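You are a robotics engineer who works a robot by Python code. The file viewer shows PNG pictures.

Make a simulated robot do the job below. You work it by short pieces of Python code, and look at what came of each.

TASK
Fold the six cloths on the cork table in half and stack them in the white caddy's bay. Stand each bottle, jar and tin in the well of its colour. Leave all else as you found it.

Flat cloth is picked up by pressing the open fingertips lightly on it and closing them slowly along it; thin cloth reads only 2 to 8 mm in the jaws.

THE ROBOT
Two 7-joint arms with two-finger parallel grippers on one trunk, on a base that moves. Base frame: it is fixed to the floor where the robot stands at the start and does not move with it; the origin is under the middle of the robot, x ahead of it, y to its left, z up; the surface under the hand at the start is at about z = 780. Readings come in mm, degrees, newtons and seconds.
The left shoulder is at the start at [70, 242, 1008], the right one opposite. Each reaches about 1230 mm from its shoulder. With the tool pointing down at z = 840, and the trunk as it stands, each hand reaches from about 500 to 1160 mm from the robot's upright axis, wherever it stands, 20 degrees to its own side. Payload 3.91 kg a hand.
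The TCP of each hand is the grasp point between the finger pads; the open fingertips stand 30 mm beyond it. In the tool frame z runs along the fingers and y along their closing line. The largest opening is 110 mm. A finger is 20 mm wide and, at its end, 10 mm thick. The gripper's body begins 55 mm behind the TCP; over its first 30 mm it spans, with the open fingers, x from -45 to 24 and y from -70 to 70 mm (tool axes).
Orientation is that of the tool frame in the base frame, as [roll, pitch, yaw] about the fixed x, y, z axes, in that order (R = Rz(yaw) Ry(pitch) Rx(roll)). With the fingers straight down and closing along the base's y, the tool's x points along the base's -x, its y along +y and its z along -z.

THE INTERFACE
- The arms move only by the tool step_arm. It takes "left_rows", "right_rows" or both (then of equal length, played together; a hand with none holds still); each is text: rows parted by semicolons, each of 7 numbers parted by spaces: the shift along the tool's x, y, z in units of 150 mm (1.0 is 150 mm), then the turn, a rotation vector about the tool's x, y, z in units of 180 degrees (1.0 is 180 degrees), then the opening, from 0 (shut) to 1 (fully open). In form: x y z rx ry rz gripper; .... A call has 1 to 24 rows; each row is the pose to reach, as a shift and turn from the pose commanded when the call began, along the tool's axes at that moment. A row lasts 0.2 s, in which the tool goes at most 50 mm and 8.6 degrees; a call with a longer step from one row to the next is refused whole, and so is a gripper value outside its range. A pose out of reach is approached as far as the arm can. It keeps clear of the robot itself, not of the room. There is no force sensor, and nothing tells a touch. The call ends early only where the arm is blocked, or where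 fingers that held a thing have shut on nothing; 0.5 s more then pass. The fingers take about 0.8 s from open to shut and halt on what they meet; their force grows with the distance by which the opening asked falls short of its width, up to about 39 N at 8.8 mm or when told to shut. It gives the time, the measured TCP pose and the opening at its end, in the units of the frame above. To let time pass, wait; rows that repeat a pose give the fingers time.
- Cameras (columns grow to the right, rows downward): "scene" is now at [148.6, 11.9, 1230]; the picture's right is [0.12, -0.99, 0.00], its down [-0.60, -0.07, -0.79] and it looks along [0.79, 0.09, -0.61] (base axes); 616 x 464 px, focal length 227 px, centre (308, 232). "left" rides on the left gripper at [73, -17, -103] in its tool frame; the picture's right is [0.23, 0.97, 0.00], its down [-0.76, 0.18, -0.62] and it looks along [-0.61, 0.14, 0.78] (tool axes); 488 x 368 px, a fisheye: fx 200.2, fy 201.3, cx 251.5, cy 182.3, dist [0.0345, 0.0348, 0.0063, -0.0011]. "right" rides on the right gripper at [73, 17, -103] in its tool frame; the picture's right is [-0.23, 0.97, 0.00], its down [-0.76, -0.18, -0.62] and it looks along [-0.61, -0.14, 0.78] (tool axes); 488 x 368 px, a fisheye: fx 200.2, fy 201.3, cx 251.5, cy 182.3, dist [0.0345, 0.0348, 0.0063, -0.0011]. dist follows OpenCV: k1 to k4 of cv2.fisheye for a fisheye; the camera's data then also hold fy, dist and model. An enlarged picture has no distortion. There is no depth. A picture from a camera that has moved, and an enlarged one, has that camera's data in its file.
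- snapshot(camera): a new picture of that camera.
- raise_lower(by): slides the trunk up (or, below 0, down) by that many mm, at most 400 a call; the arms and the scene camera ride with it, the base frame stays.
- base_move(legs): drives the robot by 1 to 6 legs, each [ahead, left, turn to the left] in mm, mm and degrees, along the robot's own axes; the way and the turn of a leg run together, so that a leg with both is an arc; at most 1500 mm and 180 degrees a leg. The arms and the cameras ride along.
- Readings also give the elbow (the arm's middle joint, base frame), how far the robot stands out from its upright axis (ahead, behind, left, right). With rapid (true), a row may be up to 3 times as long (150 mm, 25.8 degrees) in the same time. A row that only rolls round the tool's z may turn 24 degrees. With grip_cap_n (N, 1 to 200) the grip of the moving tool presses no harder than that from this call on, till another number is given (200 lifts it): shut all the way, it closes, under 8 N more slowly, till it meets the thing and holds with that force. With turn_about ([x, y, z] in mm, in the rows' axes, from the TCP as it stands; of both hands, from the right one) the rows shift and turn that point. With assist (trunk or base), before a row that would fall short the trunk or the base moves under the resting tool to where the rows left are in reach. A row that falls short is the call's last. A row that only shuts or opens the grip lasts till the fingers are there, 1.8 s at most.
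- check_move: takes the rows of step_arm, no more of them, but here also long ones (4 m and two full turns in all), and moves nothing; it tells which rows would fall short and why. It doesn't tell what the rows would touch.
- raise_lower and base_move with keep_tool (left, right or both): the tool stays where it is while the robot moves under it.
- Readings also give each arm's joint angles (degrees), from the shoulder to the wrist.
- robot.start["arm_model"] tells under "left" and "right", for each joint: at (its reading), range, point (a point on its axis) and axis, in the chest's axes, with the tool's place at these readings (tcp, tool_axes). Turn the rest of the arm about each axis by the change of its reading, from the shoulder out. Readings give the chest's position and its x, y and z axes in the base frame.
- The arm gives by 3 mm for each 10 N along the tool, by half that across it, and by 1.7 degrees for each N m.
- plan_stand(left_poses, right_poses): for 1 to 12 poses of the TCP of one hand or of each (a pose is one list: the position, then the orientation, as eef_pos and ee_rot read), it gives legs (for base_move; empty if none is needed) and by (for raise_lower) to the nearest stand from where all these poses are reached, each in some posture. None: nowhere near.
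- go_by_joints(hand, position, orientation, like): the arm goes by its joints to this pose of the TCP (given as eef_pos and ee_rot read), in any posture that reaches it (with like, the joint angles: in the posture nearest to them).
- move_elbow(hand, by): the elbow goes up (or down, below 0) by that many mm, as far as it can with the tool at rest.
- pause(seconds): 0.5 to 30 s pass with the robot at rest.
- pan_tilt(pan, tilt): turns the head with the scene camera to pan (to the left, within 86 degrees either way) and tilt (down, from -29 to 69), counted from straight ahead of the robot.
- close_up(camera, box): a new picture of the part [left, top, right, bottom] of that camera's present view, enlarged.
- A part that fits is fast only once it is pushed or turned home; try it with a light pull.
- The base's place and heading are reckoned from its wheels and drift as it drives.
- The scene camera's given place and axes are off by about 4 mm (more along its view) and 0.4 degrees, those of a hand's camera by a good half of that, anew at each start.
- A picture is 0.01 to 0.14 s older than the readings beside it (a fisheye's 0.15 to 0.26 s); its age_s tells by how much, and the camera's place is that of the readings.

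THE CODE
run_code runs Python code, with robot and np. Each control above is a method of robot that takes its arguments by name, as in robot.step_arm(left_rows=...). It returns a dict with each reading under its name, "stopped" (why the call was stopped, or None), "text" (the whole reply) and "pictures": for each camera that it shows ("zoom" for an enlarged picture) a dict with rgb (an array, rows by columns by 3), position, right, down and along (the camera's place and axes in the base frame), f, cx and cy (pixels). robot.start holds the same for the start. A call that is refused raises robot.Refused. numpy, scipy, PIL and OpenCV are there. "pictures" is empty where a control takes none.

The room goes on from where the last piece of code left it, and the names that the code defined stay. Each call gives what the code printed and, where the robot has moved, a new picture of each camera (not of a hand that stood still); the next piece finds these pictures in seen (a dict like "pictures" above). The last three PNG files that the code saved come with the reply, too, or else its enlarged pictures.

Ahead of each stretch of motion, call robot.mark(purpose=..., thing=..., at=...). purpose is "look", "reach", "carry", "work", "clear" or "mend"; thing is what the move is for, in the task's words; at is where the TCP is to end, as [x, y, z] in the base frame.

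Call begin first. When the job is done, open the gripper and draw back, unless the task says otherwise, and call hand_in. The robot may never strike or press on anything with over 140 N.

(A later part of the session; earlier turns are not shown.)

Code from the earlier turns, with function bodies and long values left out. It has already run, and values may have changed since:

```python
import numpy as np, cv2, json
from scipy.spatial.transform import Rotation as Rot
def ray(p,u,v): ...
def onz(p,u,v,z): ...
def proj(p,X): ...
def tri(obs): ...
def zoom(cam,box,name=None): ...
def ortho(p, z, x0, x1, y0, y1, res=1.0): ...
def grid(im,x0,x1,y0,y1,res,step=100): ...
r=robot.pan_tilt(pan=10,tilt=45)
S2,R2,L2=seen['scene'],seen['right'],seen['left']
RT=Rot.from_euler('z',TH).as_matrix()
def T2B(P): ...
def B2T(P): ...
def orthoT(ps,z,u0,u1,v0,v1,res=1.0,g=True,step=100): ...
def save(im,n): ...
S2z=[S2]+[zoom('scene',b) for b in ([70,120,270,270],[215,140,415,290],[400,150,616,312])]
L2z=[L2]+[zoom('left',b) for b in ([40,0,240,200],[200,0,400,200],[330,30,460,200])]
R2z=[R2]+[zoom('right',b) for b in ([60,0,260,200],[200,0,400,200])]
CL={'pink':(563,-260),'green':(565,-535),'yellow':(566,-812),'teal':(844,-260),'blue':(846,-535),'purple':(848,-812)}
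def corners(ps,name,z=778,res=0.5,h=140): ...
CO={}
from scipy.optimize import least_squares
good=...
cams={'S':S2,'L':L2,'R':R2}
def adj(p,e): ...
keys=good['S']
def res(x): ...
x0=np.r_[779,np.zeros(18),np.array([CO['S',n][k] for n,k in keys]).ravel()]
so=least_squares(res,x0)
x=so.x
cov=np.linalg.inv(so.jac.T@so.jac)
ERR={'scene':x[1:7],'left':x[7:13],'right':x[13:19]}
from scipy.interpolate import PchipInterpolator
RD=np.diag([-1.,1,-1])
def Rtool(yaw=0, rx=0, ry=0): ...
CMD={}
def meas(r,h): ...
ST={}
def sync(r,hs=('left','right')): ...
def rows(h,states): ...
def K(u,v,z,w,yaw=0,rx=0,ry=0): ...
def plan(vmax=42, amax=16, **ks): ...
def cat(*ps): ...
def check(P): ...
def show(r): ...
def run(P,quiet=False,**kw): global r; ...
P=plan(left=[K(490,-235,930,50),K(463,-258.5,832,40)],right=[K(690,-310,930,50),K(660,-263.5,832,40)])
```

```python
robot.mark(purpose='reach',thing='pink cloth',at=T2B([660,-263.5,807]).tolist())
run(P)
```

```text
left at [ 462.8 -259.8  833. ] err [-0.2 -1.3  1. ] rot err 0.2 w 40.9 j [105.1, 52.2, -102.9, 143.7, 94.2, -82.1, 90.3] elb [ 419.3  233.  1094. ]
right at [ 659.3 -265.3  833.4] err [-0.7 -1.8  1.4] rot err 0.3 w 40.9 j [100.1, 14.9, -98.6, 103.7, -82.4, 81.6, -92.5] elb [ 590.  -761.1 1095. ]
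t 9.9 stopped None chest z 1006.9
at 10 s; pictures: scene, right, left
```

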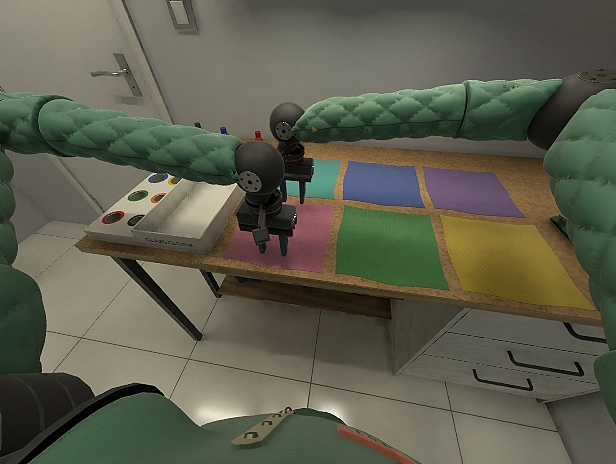

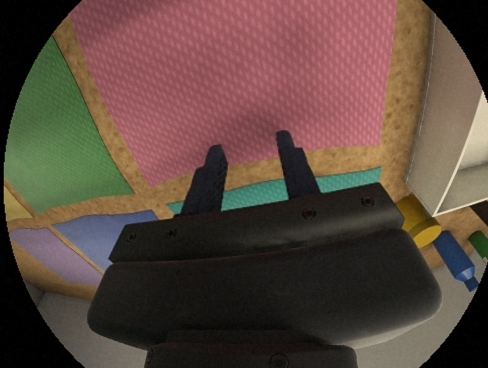

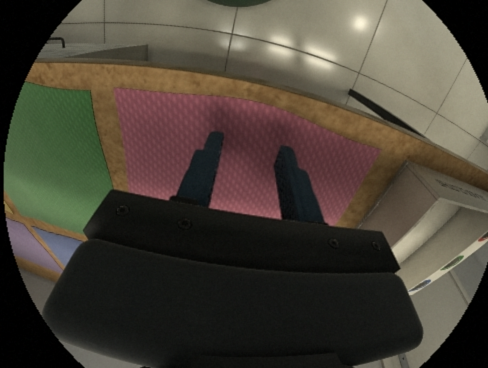

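```python
L3,R3=seen['left'],seen['right']
L3z=[L3]+[zoom('left',b) for b in ([80,40,240,200],[270,80,430,240])]
R3z=[R3]+[zoom('right',b) for b in ([90,70,250,230],[280,50,440,210])]
B=(400,760,-450,-70)
a=orthoT(L3z,778.7,*B,0.6,step=50);b=orthoT(R3z,778.7,*B,0.6,step=50);save(np.hstack([a,b]),'o1.png')
print(corners(L3z,'pink',778.7),corners(R3z,'pink',778.7),corners(R3z,'teal',778.7))
```

```text
{(1, 1): array([ 676. , -156.5]), (1, -1): array([ 686. , -366.5]), (-1, 1): array([ 444., -132.]), (-1, -1): array([ 440. , -387.5])} {(1, 1): array([ 693. , -143.5]), (1, -1): array([ 690. , -388.5])} {(1, 1): array([ 984. , -148.5]), (1, -1): array([ 984. , -399.5]), (-1, 1): array([ 721. , -136.5]), (-1, -1): array([ 734. , -378.5])}
at 10 s; pictures: o1.png
```

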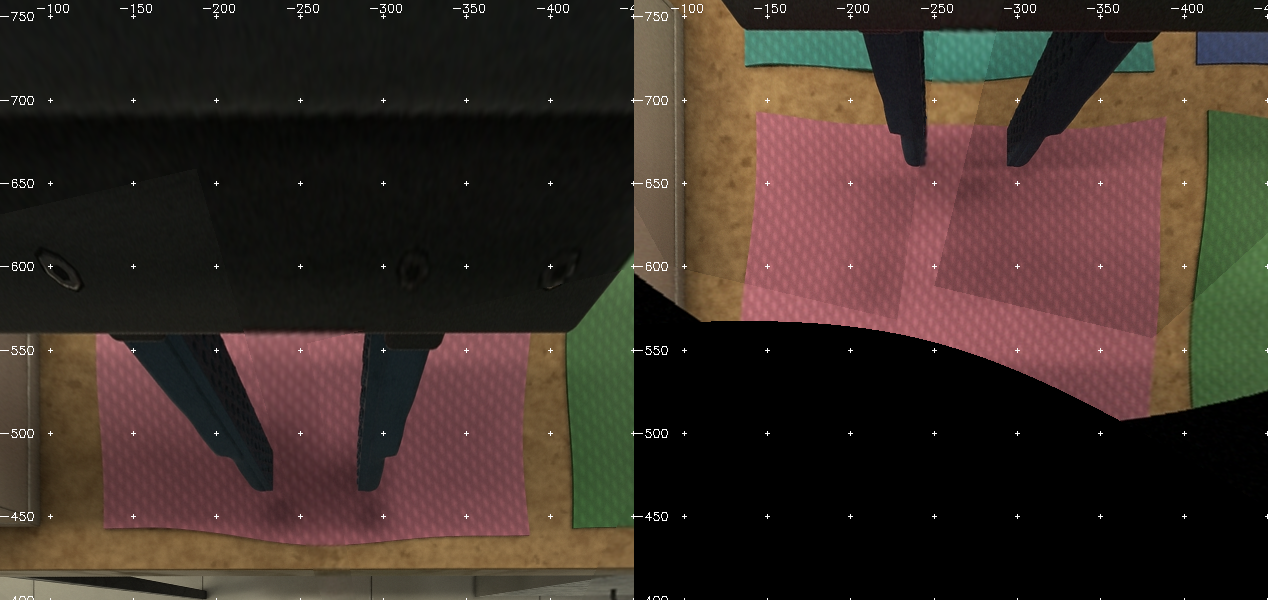

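```python
P=plan(vmax=12,amax=6,left=[K(463,-258.5,806.5,40)],right=[K(660,-264,806.5,40)])
print(P['left'][:,2]);run(P)
```

```text
[827.1 817.4 810.1 806.5]
left at [ 462.6 -259.6  811.4] err [-0.4 -1.1  4.9] rot err 0.2 w 38.7 j [102.9, 52.0, -104.2, 143.6, 91.0, -81.5, 90.6] elb [ 423.5  231.4 1081. ]
right at [ 659.9 -266.   811.5] err [-0.1 -2.   5. ] rot err 0.4 w 39.4 j [99.1, 14.6, -100.1, 103.6, -83.9, 80.3, -92.3] elb [ 591.7 -758.9 1086. ]
t 11.3 stopped None chest z 1008.0
at 11 s; pictures: scene, right, left
```

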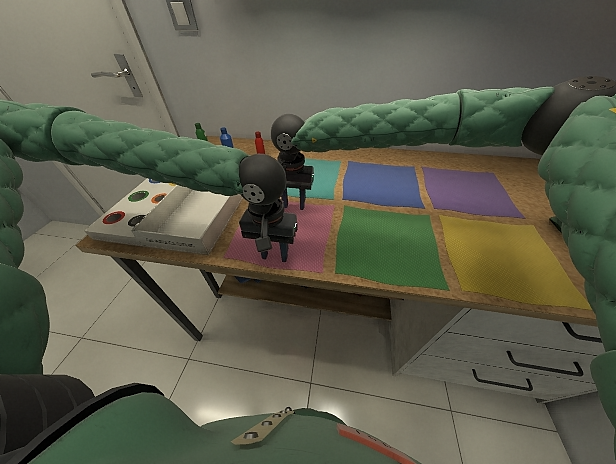

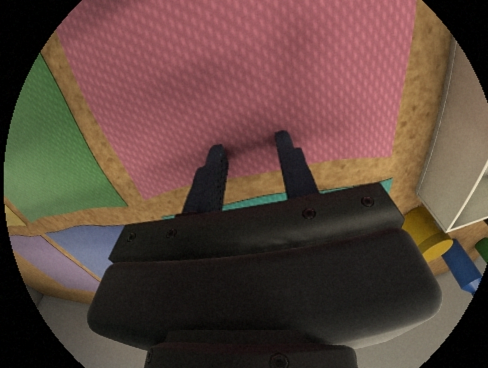

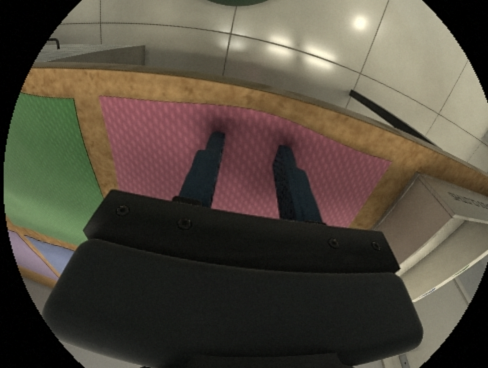

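```python
def grip(ws,hs=('left','right'),dz=0):
    P={}
    for h in hs:
        a=np.tile(ST[h],(len(ws),1));a[:,6]=ws;a[:,2]+=dz;P[h]=a
    return P
robot.mark(purpose='work',thing='pink cloth',at=T2B([660,-264,808]).tolist())
run(grip([35,30,25,20,14,0,0],dz=1.5))
a=zoom('left',[190,100,310,220]);b=zoom('right',[190,100,310,220]);save(np.hstack([a['rgb'],b['rgb']]),'a.png')
zoom('scene',[210,170,350,280],'b.png')
```

```text
left at [ 462.8 -260.   811.4] err [-0.2 -1.5  3.4] rot err 0.3 w 5.4 j [103.0, 51.9, -104.2, 143.6, 91.0, -81.6, 90.7] elb [ 424.5  231.5 1081. ]
right at [ 660.  -265.6  811.6] err [ 0.  -1.6  3.6] rot err 0.2 w 2.2 j [99.1, 14.6, -100.0, 103.6, -83.7, 80.3, -92.4] elb [ 591.7 -758.9 1086. ]
t 18.0 stopped None chest z 1007.8
at 18 s; pictures: scene, right, left, a.png, b.png
```

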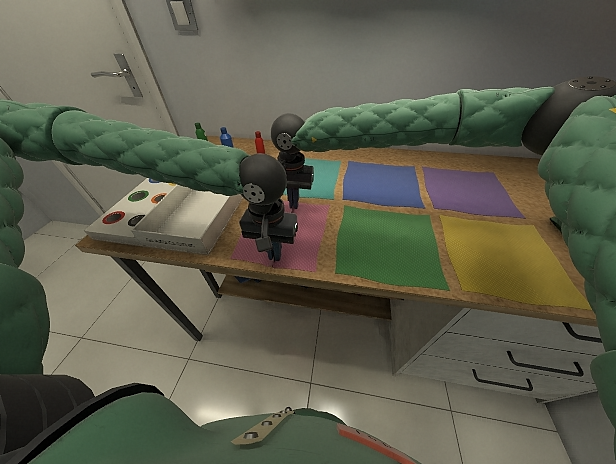

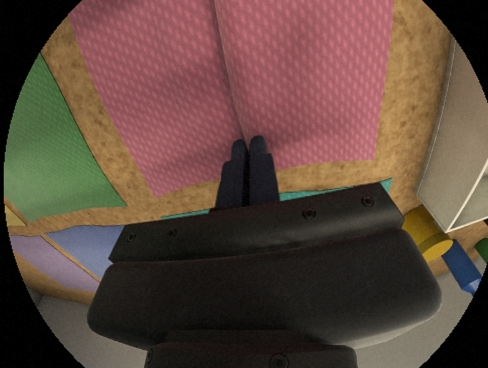

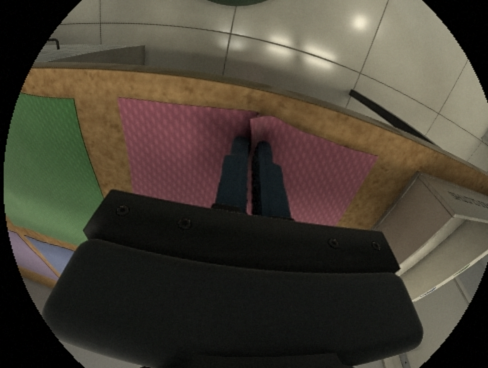

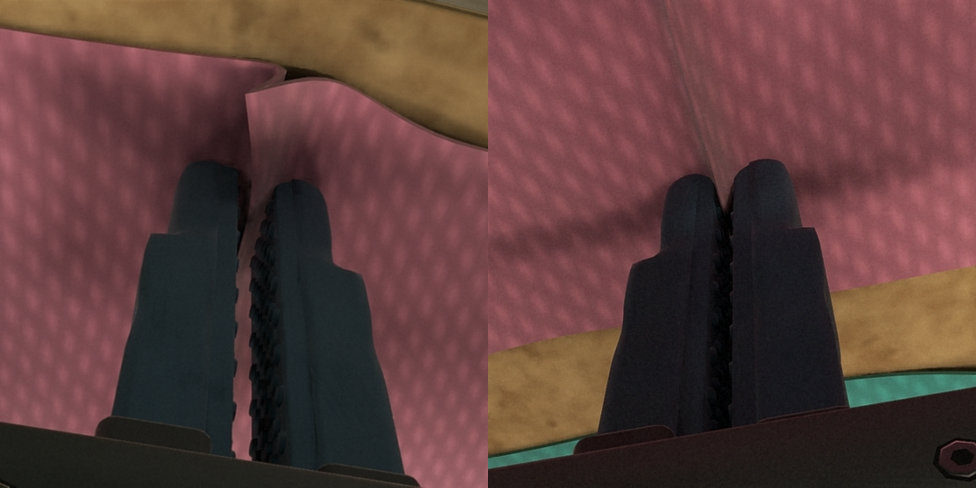

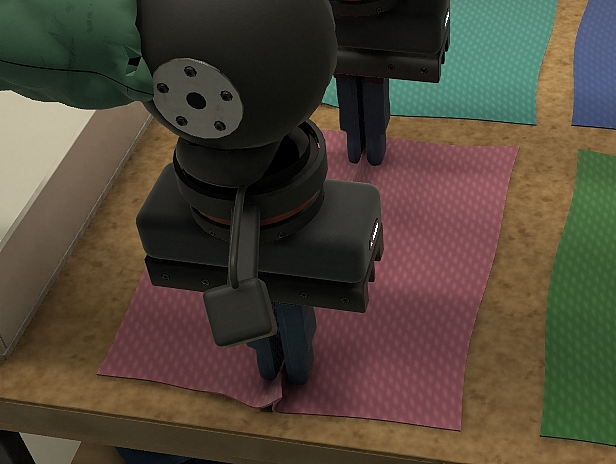

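```python
robot.mark(purpose='work',thing='pink cloth (fold in half)',at=T2B([699,-235,985]).tolist())
P=plan(vmax=26,amax=9,left=[K(470,-259,900,0),K(502,-235,985,0)],right=[K(667,-263,900,0),K(699,-235,985,0)])
print(len(P['left']));run(P)
zoom('scene',[160,110,360,260],'b.png')
B=(400,800,-130,270)
save(np.hstack([orthoT([adj(p,ERR['scene']) for p in S2z],838,*B,0.65,step=50),orthoT([adj(p,ERR['left']) for p in L2z],838,*B,0.65,step=50)]),'o1.png')
```

```text
10
left at [ 501.1 -236.8  986.1] err [-0.9 -1.8  1.1] rot err 0.1 w 2.1 j [116.2, 54.5, -94.4, 135.7, 112.2, -91.2, 81.1] elb [ 379.4  247.5 1158. ]
right at [ 698.4 -236.6  986.3] err [-0.6 -1.6  1.3] rot err 0.2 w 2.2 j [107.5, 11.3, -92.1, 93.3, -73.3, 90.3, -98.4] elb [ 578.2 -728.2 1169. ]
t 21.0 stopped None chest z 1008.1
at 21 s; pictures: scene, right, left, b.png, o1.png
```

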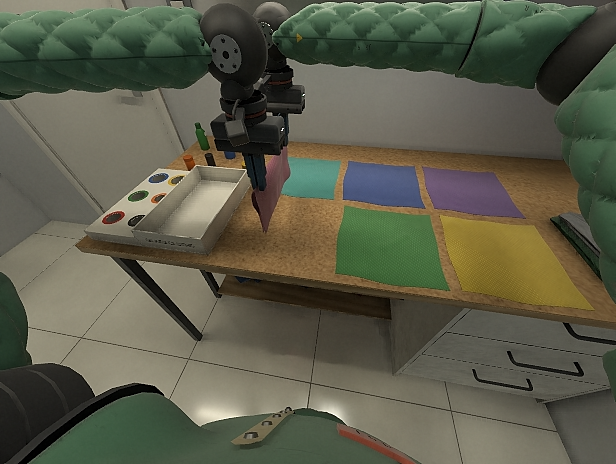

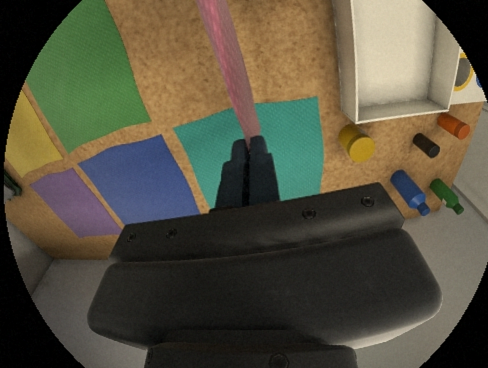

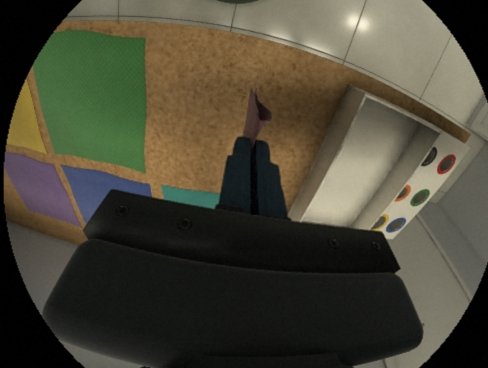

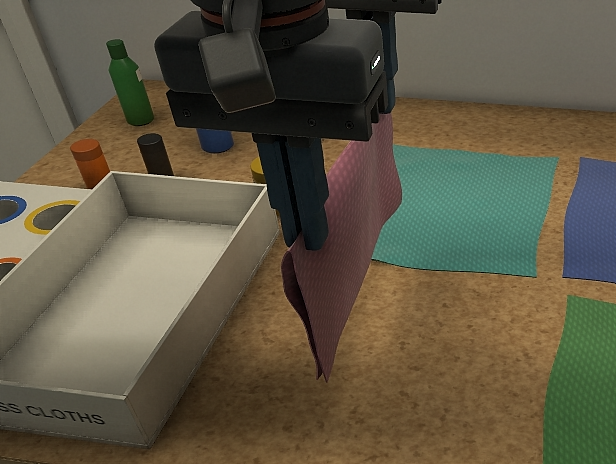

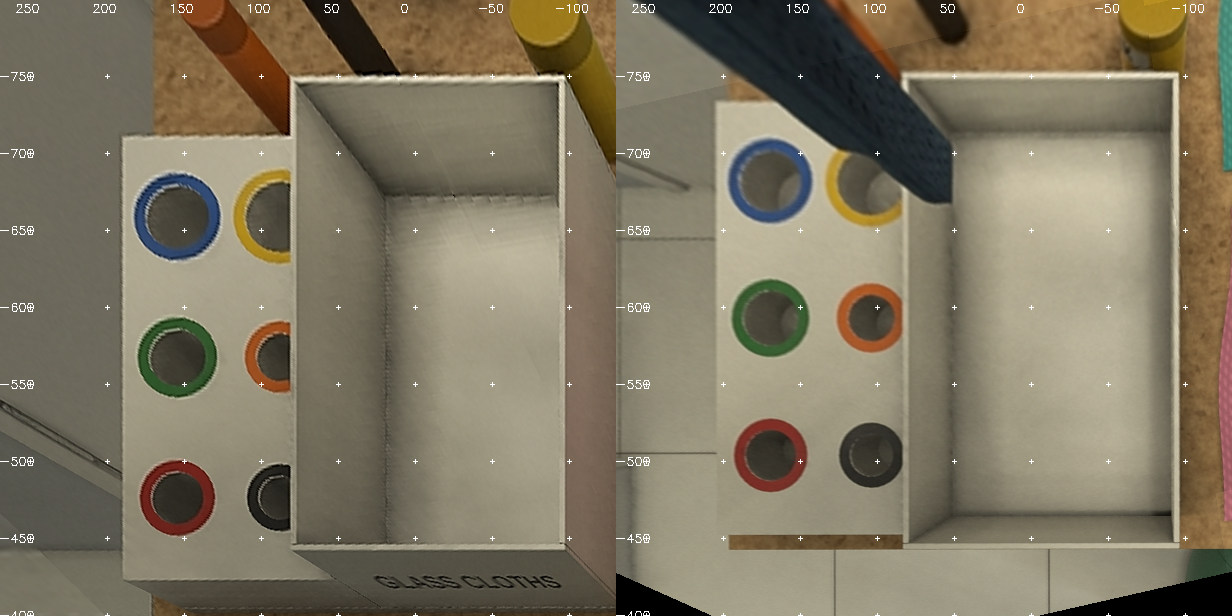

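```python
def onv(p,a,b,v):
    d=B2T(ray(p,a,b));o=B2T(p['position']);return o+d*(v-o[1])/d[1]
Zb=adj(zoom('scene',[160,110,360,260]),ERR['scene'])
for uv in [(319,378),(327,381),(286,250),(313,250)]: print(onv(Zb,*uv,-236.8))
Zl=adj(zoom('left',[210,60,310,160],'a.png'),ERR['left'])
```

```text
[ 479.2 -236.8  848.4]
[ 492.  -236.8  832.2]
[ 469.8 -236.8  969.4]
[ 509.8 -236.8  941.4]
at 21 s; pictures: a.png
```

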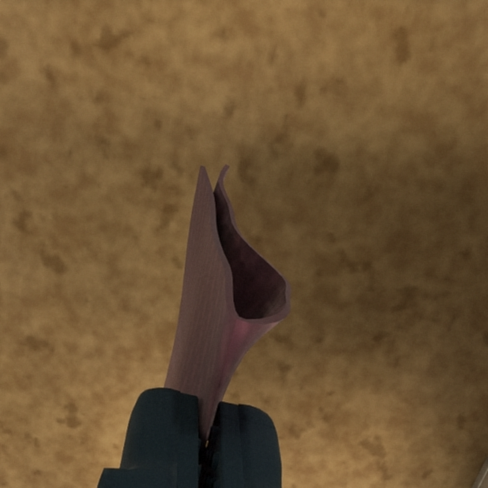

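```python
for a,b in [((319,378),(226,166)),((327,381),(203,166))]:
    X,e=tri([(Zb,*a),(Zl,*b)]);print(B2T(X),e)
def both(v,z,w=0,uc=600.5,half=98.5,rx=0): return K(uc-half,v,z,w,rx=rx),K(uc+half,v,z,w,rx=rx)
def keys(*ks): return dict(left=[k[0] for k in ks],right=[k[1] for k in ks])
P=plan(vmax=30,amax=10,**keys(both(-110,987),both(-80,965),both(-76,930)))
print(P['left'],check(P))
print(check({'left':np.array([both(50,826)[0]]),'right':np.array([both(50,826)[1]])}))
```

```text
[ 477.8 -236.9  849.8] [np.float64(0.5), np.float64(0.5)]
[ 479.8 -242.2  845.5] [np.float64(0.2), np.float64(0.2)]
[[ 502.  -226.1  985.4    0.     0.     0.     0. ]
 [ 502.  -208.4  985.9    0.     0.     0.     0. ]
 [ 502.  -181.9  986.5    0.     0.     0.     0. ]
 [ 502.  -155.3  986.9    0.     0.     0.     0. ]
 [ 502.  -128.7  987.     0.     0.     0.     0. ]
 [ 502.  -102.4  985.4    0.     0.     0.     0. ]
 [ 502.   -81.9  969.1    0.     0.     0.     0. ]
 [ 502.   -77.2  949.9    0.     0.     0.     0. ]
 [ 502.   -76.1  936.6    0.     0.     0.     0. ]
 [ 502.   -76.   930.     0.     0.     0.     0. ]] every row is in reach
every row is in reach
at 21 s; pictures: scene
```

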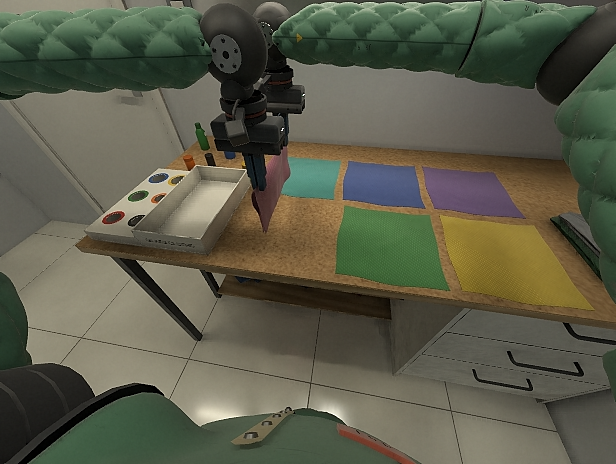

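```python
robot.mark(purpose='carry',thing='pink cloth',at=T2B([697,40,827]).tolist())
P=plan(vmax=20,amax=9,**keys(both(-120,991,uc=599),both(-75,980,uc=598),both(-72,930,uc=598),both(-46,908,uc=598),both(40,827,uc=598)))
print(len(P['left']));run(P)
zoom('scene',[110,140,290,275],'b.png')
```

```text
20
left at [497.6  38.7 828.6] err [-1.9 -1.3  1.6] rot err 0.2 w 2.2 j [102.3, 88.5, -100.1, 134.9, 91.3, -91.4, 46.6] elb [ 121.   369.1 1013. ]
right at [696.1  38.3 828.7] err [-0.4 -1.7  1.7] rot err 0.3 w 2.2 j [97.9, -18.6, -98.2, 62.5, -78.8, 83.8, -100.1] elb [ 562.6 -450.2 1072. ]
t 25.5 stopped None chest z 1008.2
at 25 s; pictures: scene, right, left, b.png
```

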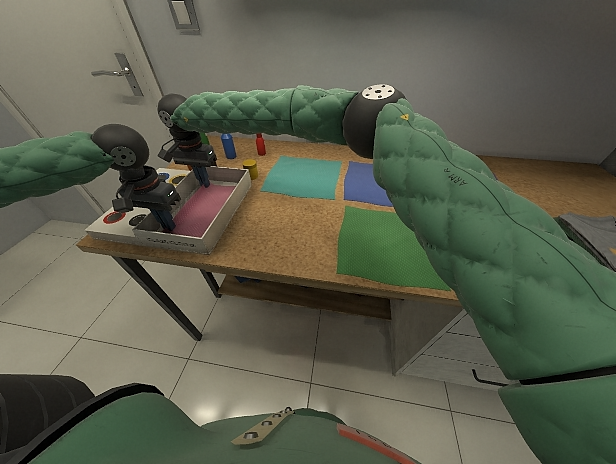

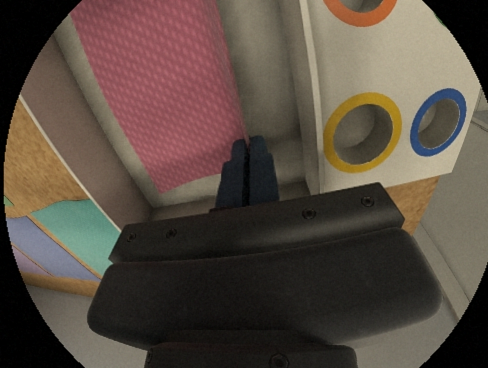

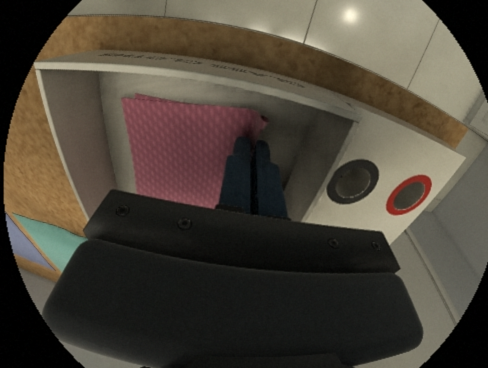

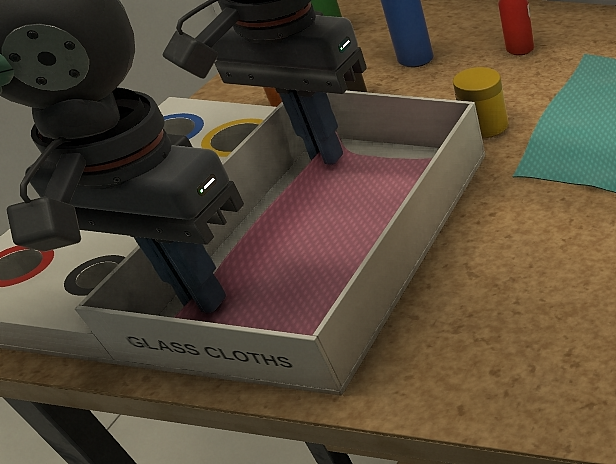

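```python
W1={'right':[seen['right']]+[zoom('right',b) for b in ([310,80,415,185],[395,75,485,165])],'left':[seen['left']]+[zoom('left',b) for b in ([315,145,395,225],[370,155,450,235])]}
robot.mark(purpose='clear',thing='pink cloth',at=T2B([697,44,900]).tolist())
a=both(46,827,20,uc=598)
run(cat(dict(left=np.array([a[0]]),right=np.array([a[1]]))),quiet=True)
P=plan(vmax=30,amax=10,**keys(both(48,850,22,uc=598),both(40,905,30,uc=598)))
run(P)
zoom('scene',[110,140,290,275],'b.png')
```

```text
left at [498.9  38.7 906.5] err [-0.6 -1.3  1.5] rot err 0.4 w 30.1 j [105.6, 87.5, -92.9, 133.9, 98.4, -98.7, 47.3] elb [ 129.2  368.  1023. ]
right at [695.9  38.9 906.1] err [-0.6 -1.1  1.1] rot err 0.3 w 30.1 j [102.1, -18.3, -94.4, 61.8, -76.5, 87.5, -100.6] elb [ 557.8 -452.8 1111. ]
t 28.7 stopped None chest z 1008.1
at 29 s; pictures: scene, right, left, b.png
```

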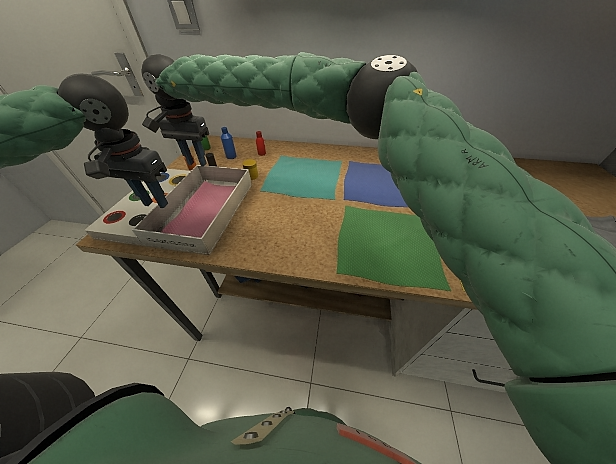

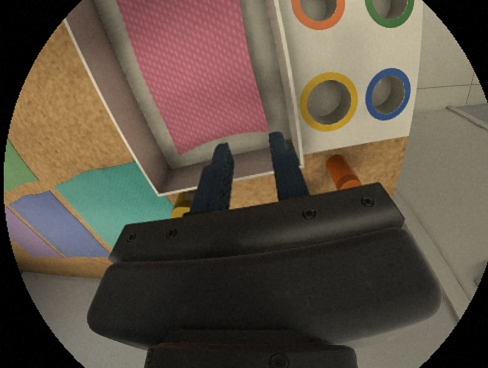

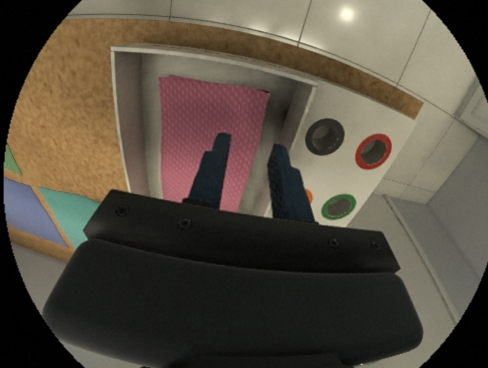

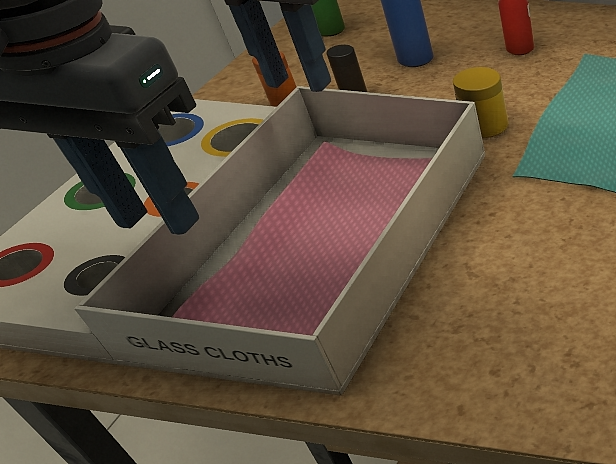

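```python
def bayview(z,name='o1.png',lb=([140,50,300,210],),rb=([110,10,290,190],)):
    Ls=[adj(p,ERR['left']) for p in [robot.snapshot(camera='left')['pictures']['left']]+[zoom('left',b) for b in lb]]
    Rs=[adj(p,ERR['right']) for p in [robot.snapshot(camera='right')['pictures']['right']]+[zoom('right',b) for b in rb]]
    B=(430,770,-120,110)
    save(np.hstack([orthoT(Ls,z,*B,0.5,step=50),orthoT(Rs,z,*B,0.5,step=50)]),name)
    return Ls,Rs
W2={'right':[seen['right']]+[zoom('right',b) for b in ([290,60,420,140],[280,0,420,60])],'left':[seen['left']]+[zoom('left',b) for b in ([295,105,400,185],[300,175,370,235])]}
Ls,Rs=bayview(788)
a=zoom('left',[150,50,290,130]);b=zoom('right',[160,90,290,170]);save(np.hstack([a['rgb'],b['rgb']]),'a.png')
```

```text
at 29 s; pictures: o1.png, a.png
```

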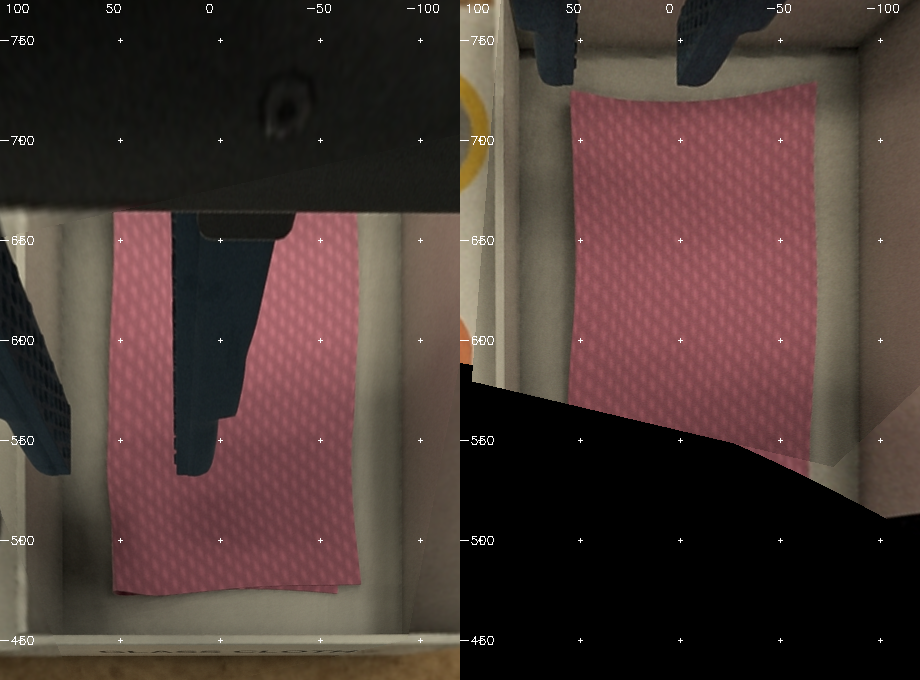

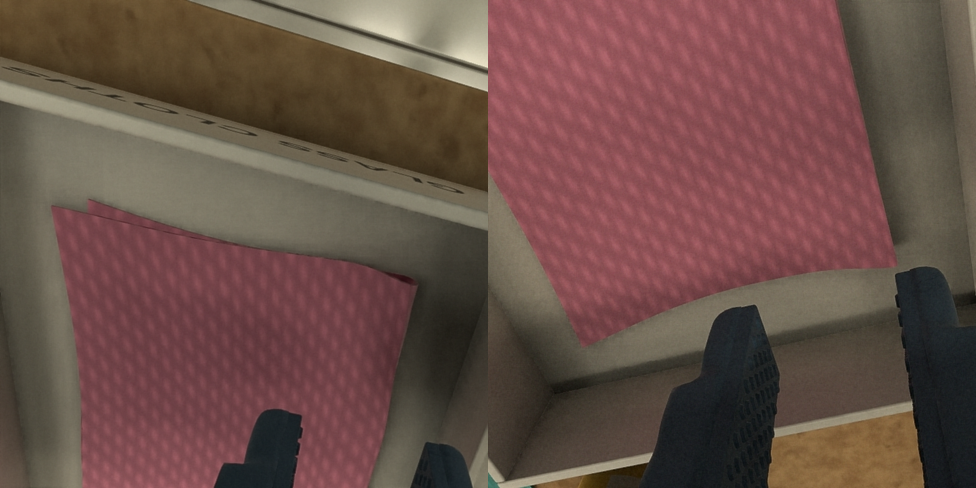

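```python
Zs=adj(zoom('scene',[160,165,240,225],'b.png'),ERR['scene'])
Zb=adj(zoom('scene',[110,140,290,275]),ERR['scene'])
b=adj(b,ERR['right'])
X,e=tri([(Zb,325,142),(b,407,267)]);print(B2T(X),e)
for uv in [(325,142),(300,172),(262,215),(230,262),(180,310)]: print(onv(Zb,*uv,53))
print(onv(Zb,432,159,-58))
```

```text
[722.   53.7 796.1] [np.float64(0.9), np.float64(0.9)]
[722.5  53.  796.5]
[673.3  53.  795.6]
[607.5  53.  796.1]
[553.   53.  789.2]
[489.5  53.  795.6]
[717.3 -58.  793.1]
at 29 s; pictures: b.png
```

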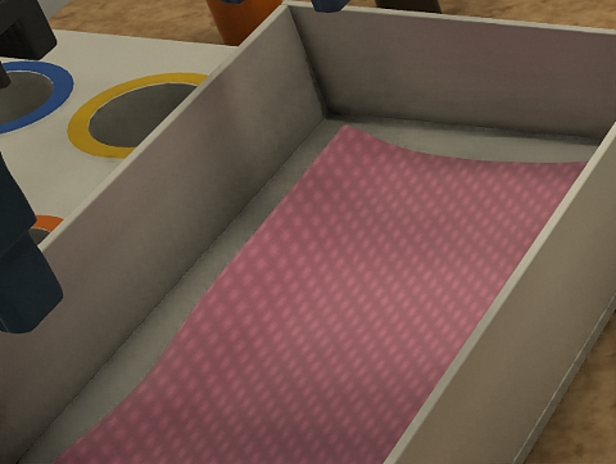

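```python
def pinch():
    P={}
    for h in ('left','right'):
        a=np.tile(ST[h],(7,1));a[:,6]=[35,30,25,20,14,0,0];a[:,2]+=np.linspace(0.3,1.5,7);P[h]=a
    return P
robot.mark(purpose='reach',thing='green cloth',at=T2B([661,-535.5,807]).tolist())
l=K(464,-532,807.3,40);g=K(661,-535.5,807.3,40)
up=lambda k,dz,du=0,dv=0:k+np.array([du,dv,dz,0,0,0,0])
P=plan(vmax=44,amax=14,left=[K(495,-100,925,36),K(470,-440,900,40),up(l,25),l],right=[K(692,-100,925,36),K(667,-440,900,40),up(g,25),g])
print(len(P['left']),P['left'][-5:,2],check(P));run(P)
robot.mark(purpose='work',thing='green cloth',at=T2B([661,-535.5,808]).tolist())
run(pinch())
zoom('scene',[300,170,480,305],'b.png')
```

```text
18 [883.4 861.4 836.9 817.2 807.3] every row is in reach
left at [ 463.2 -535.   811.4] err [-0.8 -3.   4.1] rot err 0.2 w 40.0 j [103.3, 15.3, -101.5, 127.1, 95.2, -76.3, 110.3] elb [ 587.2  -65.9 1123. ]
right at [ 660.4 -539.2  811.5] err [-0.6 -3.7  4.2] rot err 0.4 w 39.1 j [100.0, 43.3, -101.9, 118.5, -86.9, 82.1, -105.9] elb [  476.5 -1002.5  1073. ]
t 32.7 stopped None chest z 1007.8
left at [ 463.5 -535.1  811.5] err [-0.5 -3.1  2.7] rot err 0.4 w 2.1 j [103.3, 15.2, -101.4, 127.0, 95.4, -76.4, 110.4] elb [ 587.2  -65.9 1123. ]
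right at [ 660.2 -539.1  811.6] err [-0.8 -3.6  2.8] rot err 0.3 w 2.2 j [99.9, 43.4, -101.7, 118.5, -86.7, 82.2, -106.0] elb [  476.5 -1002.5  1073. ]
t 36.3 stopped None chest z 1007.3
at 36 s; pictures: scene, right, left, b.png
```

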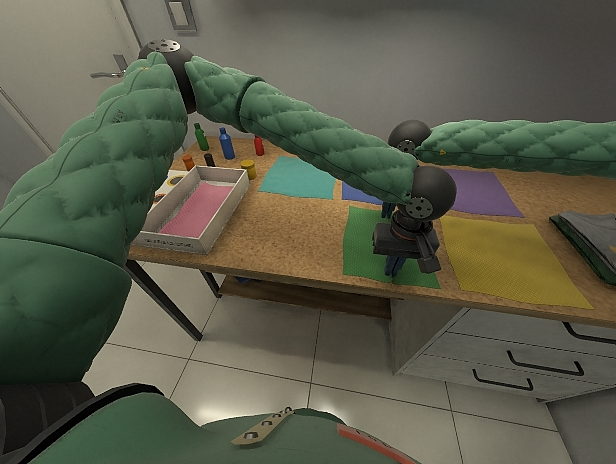

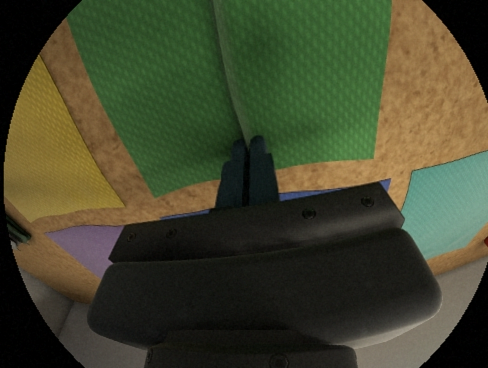

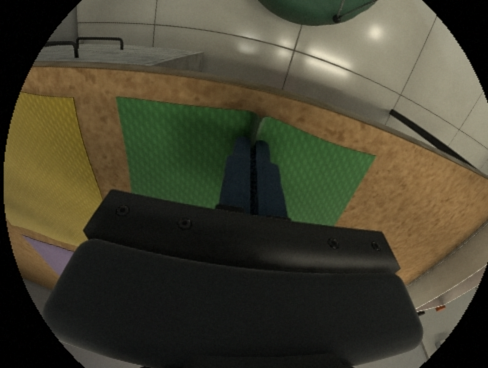

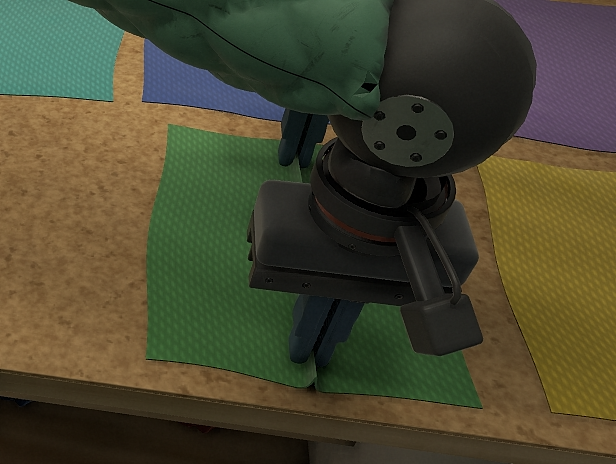

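```python
robot.mark(purpose='carry',thing='green cloth (folded in half)',at=T2B([697,55,985]).tolist())
P=plan(vmax=36,amax=10,left=[K(468,-532,900,0),K(490,-480,985,0),K(500.5,-250,995,0),K(500.5,55,990,0)],right=[K(665,-535,900,0),K(687,-481,985,0),K(697.5,-250,995,0),K(697.5,55,990,0)])
print(len(P['left']));run(P)
zoom('scene',[110,110,290,245],'b.png')
```

```text
24
left at [500.5  53.5 991.8] err [-0.  -1.5  1.8] rot err 0.1 w 2.1 j [109.5, 86.1, -86.2, 130.0, 105.8, -106.8, 46.6] elb [ 139.4  366.1 1036. ]
right at [697.2  53.3 990.9] err [-0.3 -1.7  0.9] rot err 0.2 w 2.2 j [107.2, -20.9, -91.4, 55.6, -73.0, 92.5, -103.4] elb [ 536.1 -430.1 1154. ]
t 41.7 stopped None chest z 1008.2
at 42 s; pictures: scene, right, left, b.png
```

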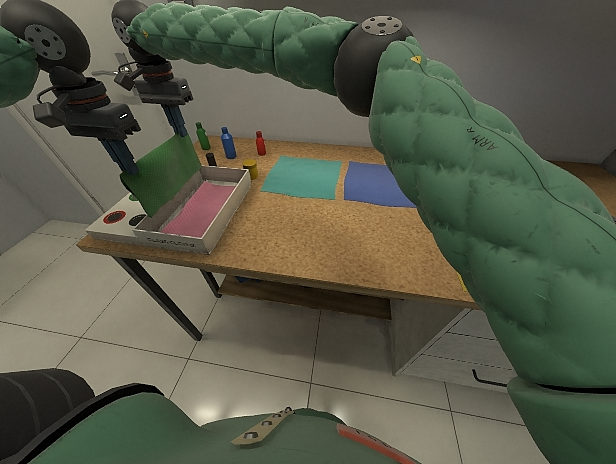

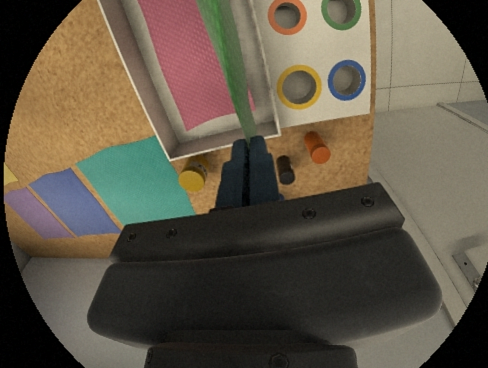

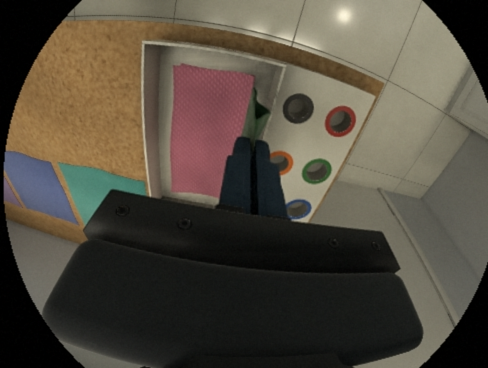

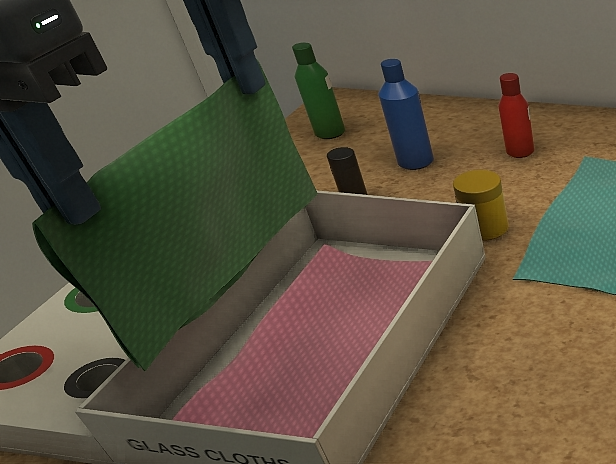

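```python
W3={'right':[seen['right']]+[zoom('right',b) for b in ([265,45,375,125],[260,0,370,50],[260,120,345,195],[165,145,225,205])],'left':[seen['left']]+[zoom('left',b) for b in ([270,80,370,150],[260,140,340,225])]}
S3z=[zoom('scene',b) for b in ([185,115,275,185],)]
def hands(v,z,w=0,half=98.5,uc=599): return both(v,z,w,uc=uc,half=half)
def release(v,z,sg):
    a=hands(v+6*sg,z,20); run(dict(left=np.array([a[0]]),right=np.array([a[1]])),quiet=True)
    run(plan(vmax=30,amax=10,**keys(hands(v+8*sg,z+23,22),hands(v,910,30))))
robot.mark(purpose='carry',thing='green cloth',at=T2B([697,-53,832]).tolist())
P=plan(vmax=20,amax=9,**keys(hands(58,940),hands(32,917),hands(-53,832)))
print(len(P['left']));run(P)
robot.mark(purpose='clear',thing='green cloth',at=T2B([697,-53,910]).tolist())
release(-53,832,-1)
zoom('scene',[110,140,290,275],'b.png')
_=bayview(794,lb=([200,50,380,230],),rb=([190,10,370,190],))
```

```text
12
left at [499.9 -54.4 834. ] err [-0.6 -1.4  2. ] rot err 0.1 w 2.1 j [100.6, 78.9, -98.1, 138.7, 92.4, -90.1, 59.9] elb [ 208.4  352.9 1029. ]
right at [697.6 -54.8 833.4] err [ 0.1 -1.8  1.4] rot err 0.2 w 2.2 j [99.1, -7.8, -98.3, 76.7, -79.6, 82.6, -96.9] elb [ 590.8 -547.6 1087. ]
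t 45.0 stopped None chest z 1007.7
left at [499.7 -54.2 911.8] err [-0.8 -1.2  1.8] rot err 0.2 w 30.1 j [107.2, 78.3, -94.0, 137.4, 101.4, -95.9, 59.9] elb [ 210.6  351.1 1048. ]
right at [697.8 -55.1 911.1] err [ 0.3 -2.1  1.1] rot err 0.3 w 30.1 j [103.4, -7.5, -95.0, 75.6, -75.6, 86.4, -98.0] elb [ 583.1 -550.5 1127. ]
t 47.4 stopped None chest z 1006.5
at 47 s; pictures: scene, right, left, b.png, o1.png
```

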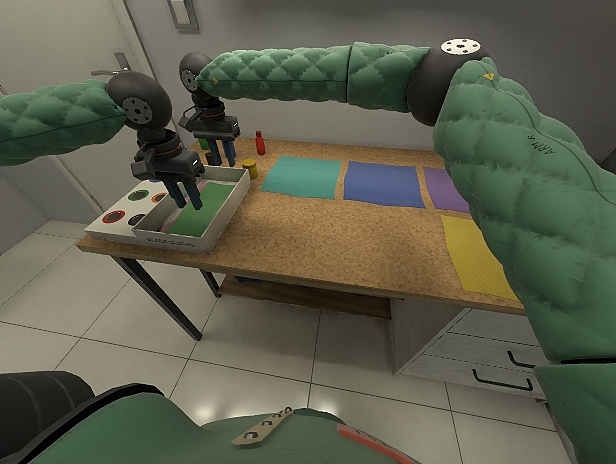

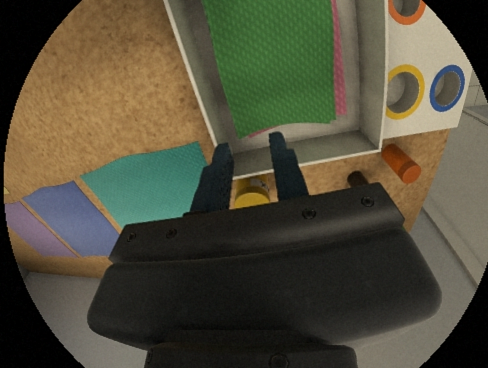

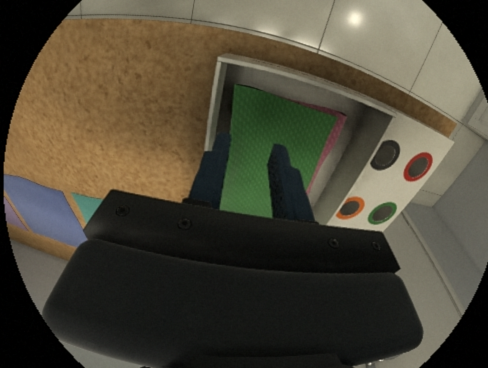

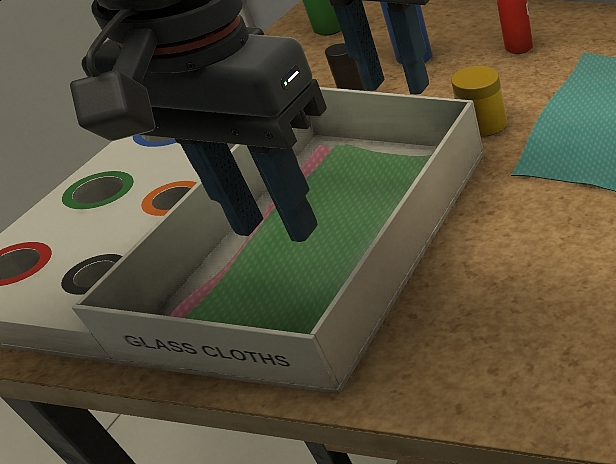

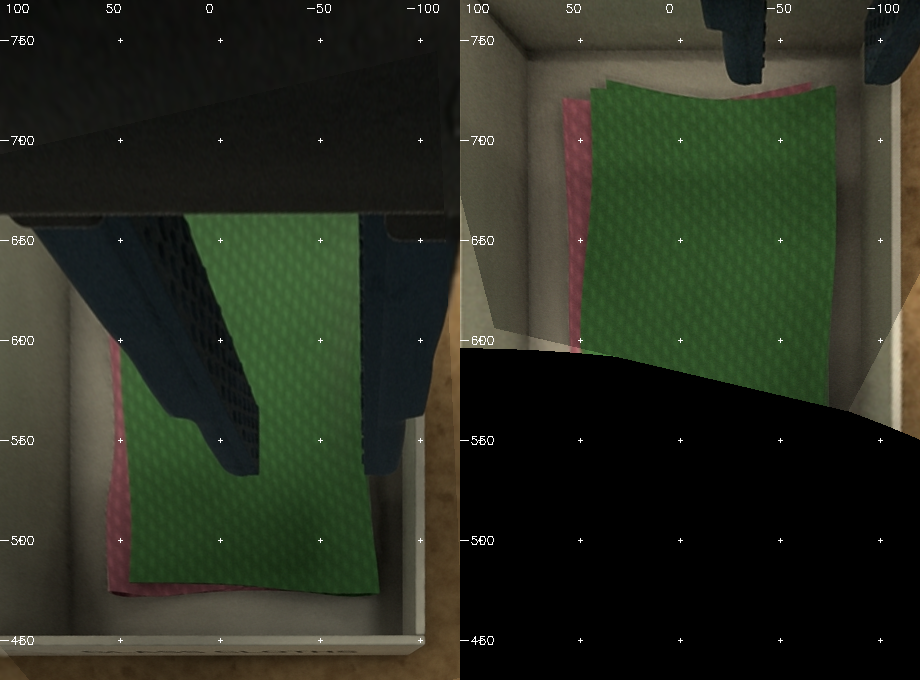

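```python
l=K(743.5,-261.5,807.3,40);g=K(940.5,-264,807.3,40)
P=plan(vmax=44,amax=14,left=[K(570,-150,925,36),K(715,-250,895,40),up(l,25),l],right=[K(767,-150,925,36),K(912,-252,895,40),up(g,25),g])
t=check(P);print(len(P['left']),P['left'][-5:,2],t)
if 'every row is in reach' in t:
    robot.mark(purpose='reach',thing='teal cloth',at=T2B(g[:3]).tolist())
    run(P)
    robot.mark(purpose='work',thing='teal cloth',at=T2B(g[:3]).tolist())
    run(pinch())
```

```text
12 [897.5 867.3 838.1 817.6 807.3] every row is in reach
left at [ 743.1 -263.5  811.5] err [-0.4 -2.   4.2] rot err 0.2 w 40.0 j [97.3, 42.9, -99.0, 108.2, 93.0, -84.3, 65.1] elb [ 488.1  168.3 1056. ]
right at [ 940.3 -266.2  811.6] err [-0.2 -2.2  4.3] rot err 0.1 w 40.2 j [95.1, 2.8, -99.5, 57.7, -81.3, 84.5, -126.1] elb [ 605.3 -648.6 1050. ]
t 50.2 stopped None chest z 1007.6
left at [ 743.6 -263.   811.6] err [ 0.1 -1.5  2.8] rot err 0.2 w 8.4 j [97.2, 42.9, -98.9, 108.1, 93.1, -84.3, 64.9] elb [ 488.   169.3 1055. ]
right at [ 940.5 -265.3  811.7] err [-0.  -1.3  2.9] rot err 0.3 w 3.8 j [95.1, 2.7, -99.5, 57.5, -81.2, 84.8, -126.5] elb [ 605.1 -646.7 1050. ]
t 57.1 stopped None chest z 1007.4
at 57 s; pictures: scene, right, left
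```

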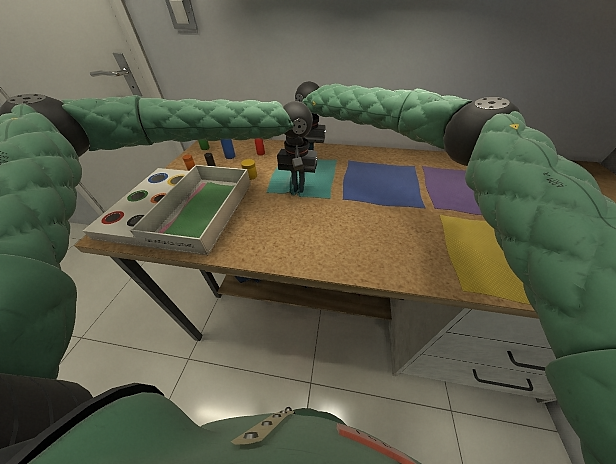

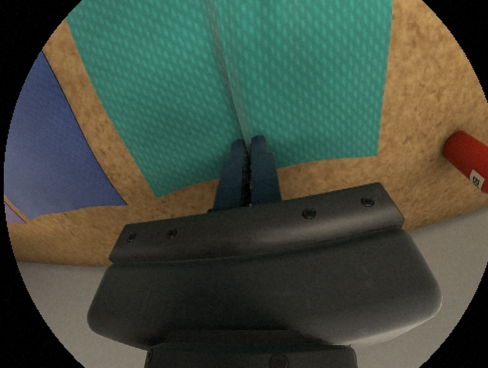

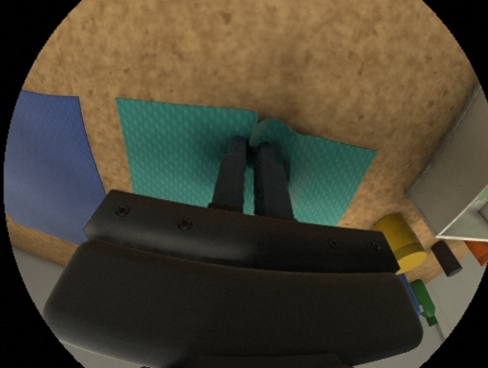

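```python
W4={'left':[seen['left']]+[zoom('left',b) for b in ([360,195,480,315],)],'right':[seen['right']]+[zoom('right',[420,115,488,205])]}
robot.mark(purpose='carry',thing='teal cloth (folded in half)',at=T2B([697,-72,990]).tolist())
P=plan(vmax=34,amax=10,left=[K(738,-261.5,900,0),K(670,-250,985,0),K(520,-170,997,0),K(501,-72,992,0)],right=[K(935,-263,900,0),K(867,-250.5,985,0),K(717,-170,997,0),K(698,-72,992,0)])
print(len(P['left']));run(P)
zoom('scene',[140,110,320,245],'b.png')
```

```text
18
left at [500.3 -73.6 993.5] err [-0.7 -1.6  1.5] rot err 0.2 w 2.1 j [112.5, 74.0, -89.0, 134.9, 109.9, -101.6, 63.1] elb [ 240.2  338.4 1079. ]
right at [697.9 -73.5 993.2] err [-0.1 -1.5  1.2] rot err 0.3 w 2.2 j [108.1, -5.7, -92.0, 75.6, -72.0, 90.4, -98.9] elb [ 574.  -567.7 1173. ]
t 61.1 stopped None chest z 1007.3
at 61 s; pictures: scene, right, left, b.png
```

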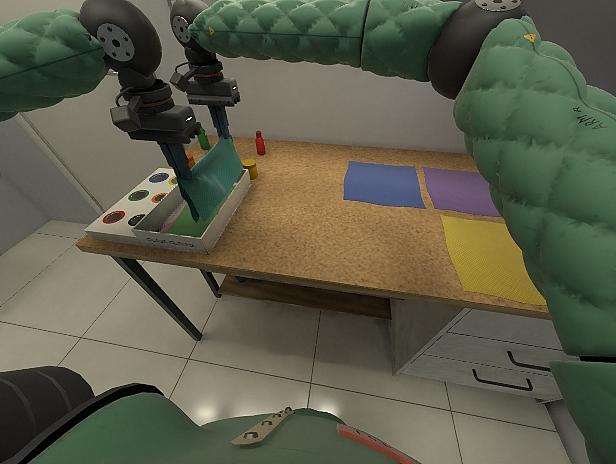

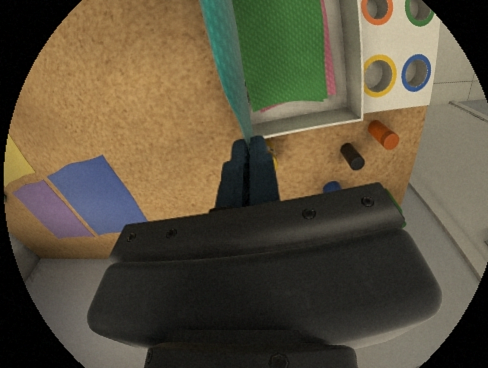

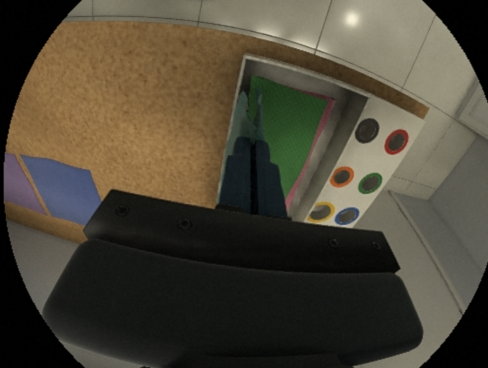

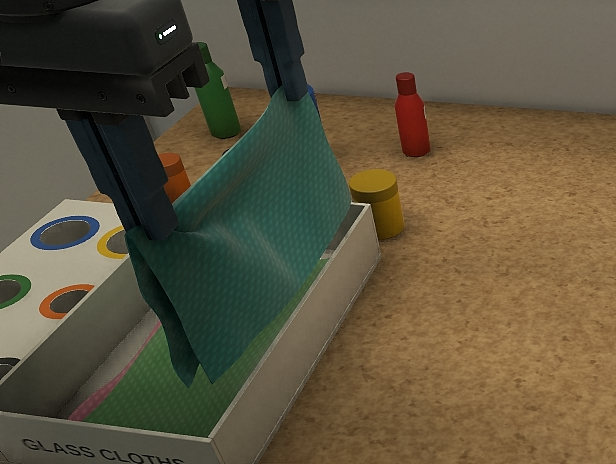

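```python
a=zoom('left',[200,60,300,160]);b=zoom('right',[170,0,310,160]);save(np.hstack([a['rgb'],b['rgb']]),'a.png')
Zb=adj(zoom('scene',[165,130,265,230],'b.png'),ERR['scene']);Zl=adj(a,ERR['left'])
```

```text
at 65 s; pictures: a.png, b.png
```

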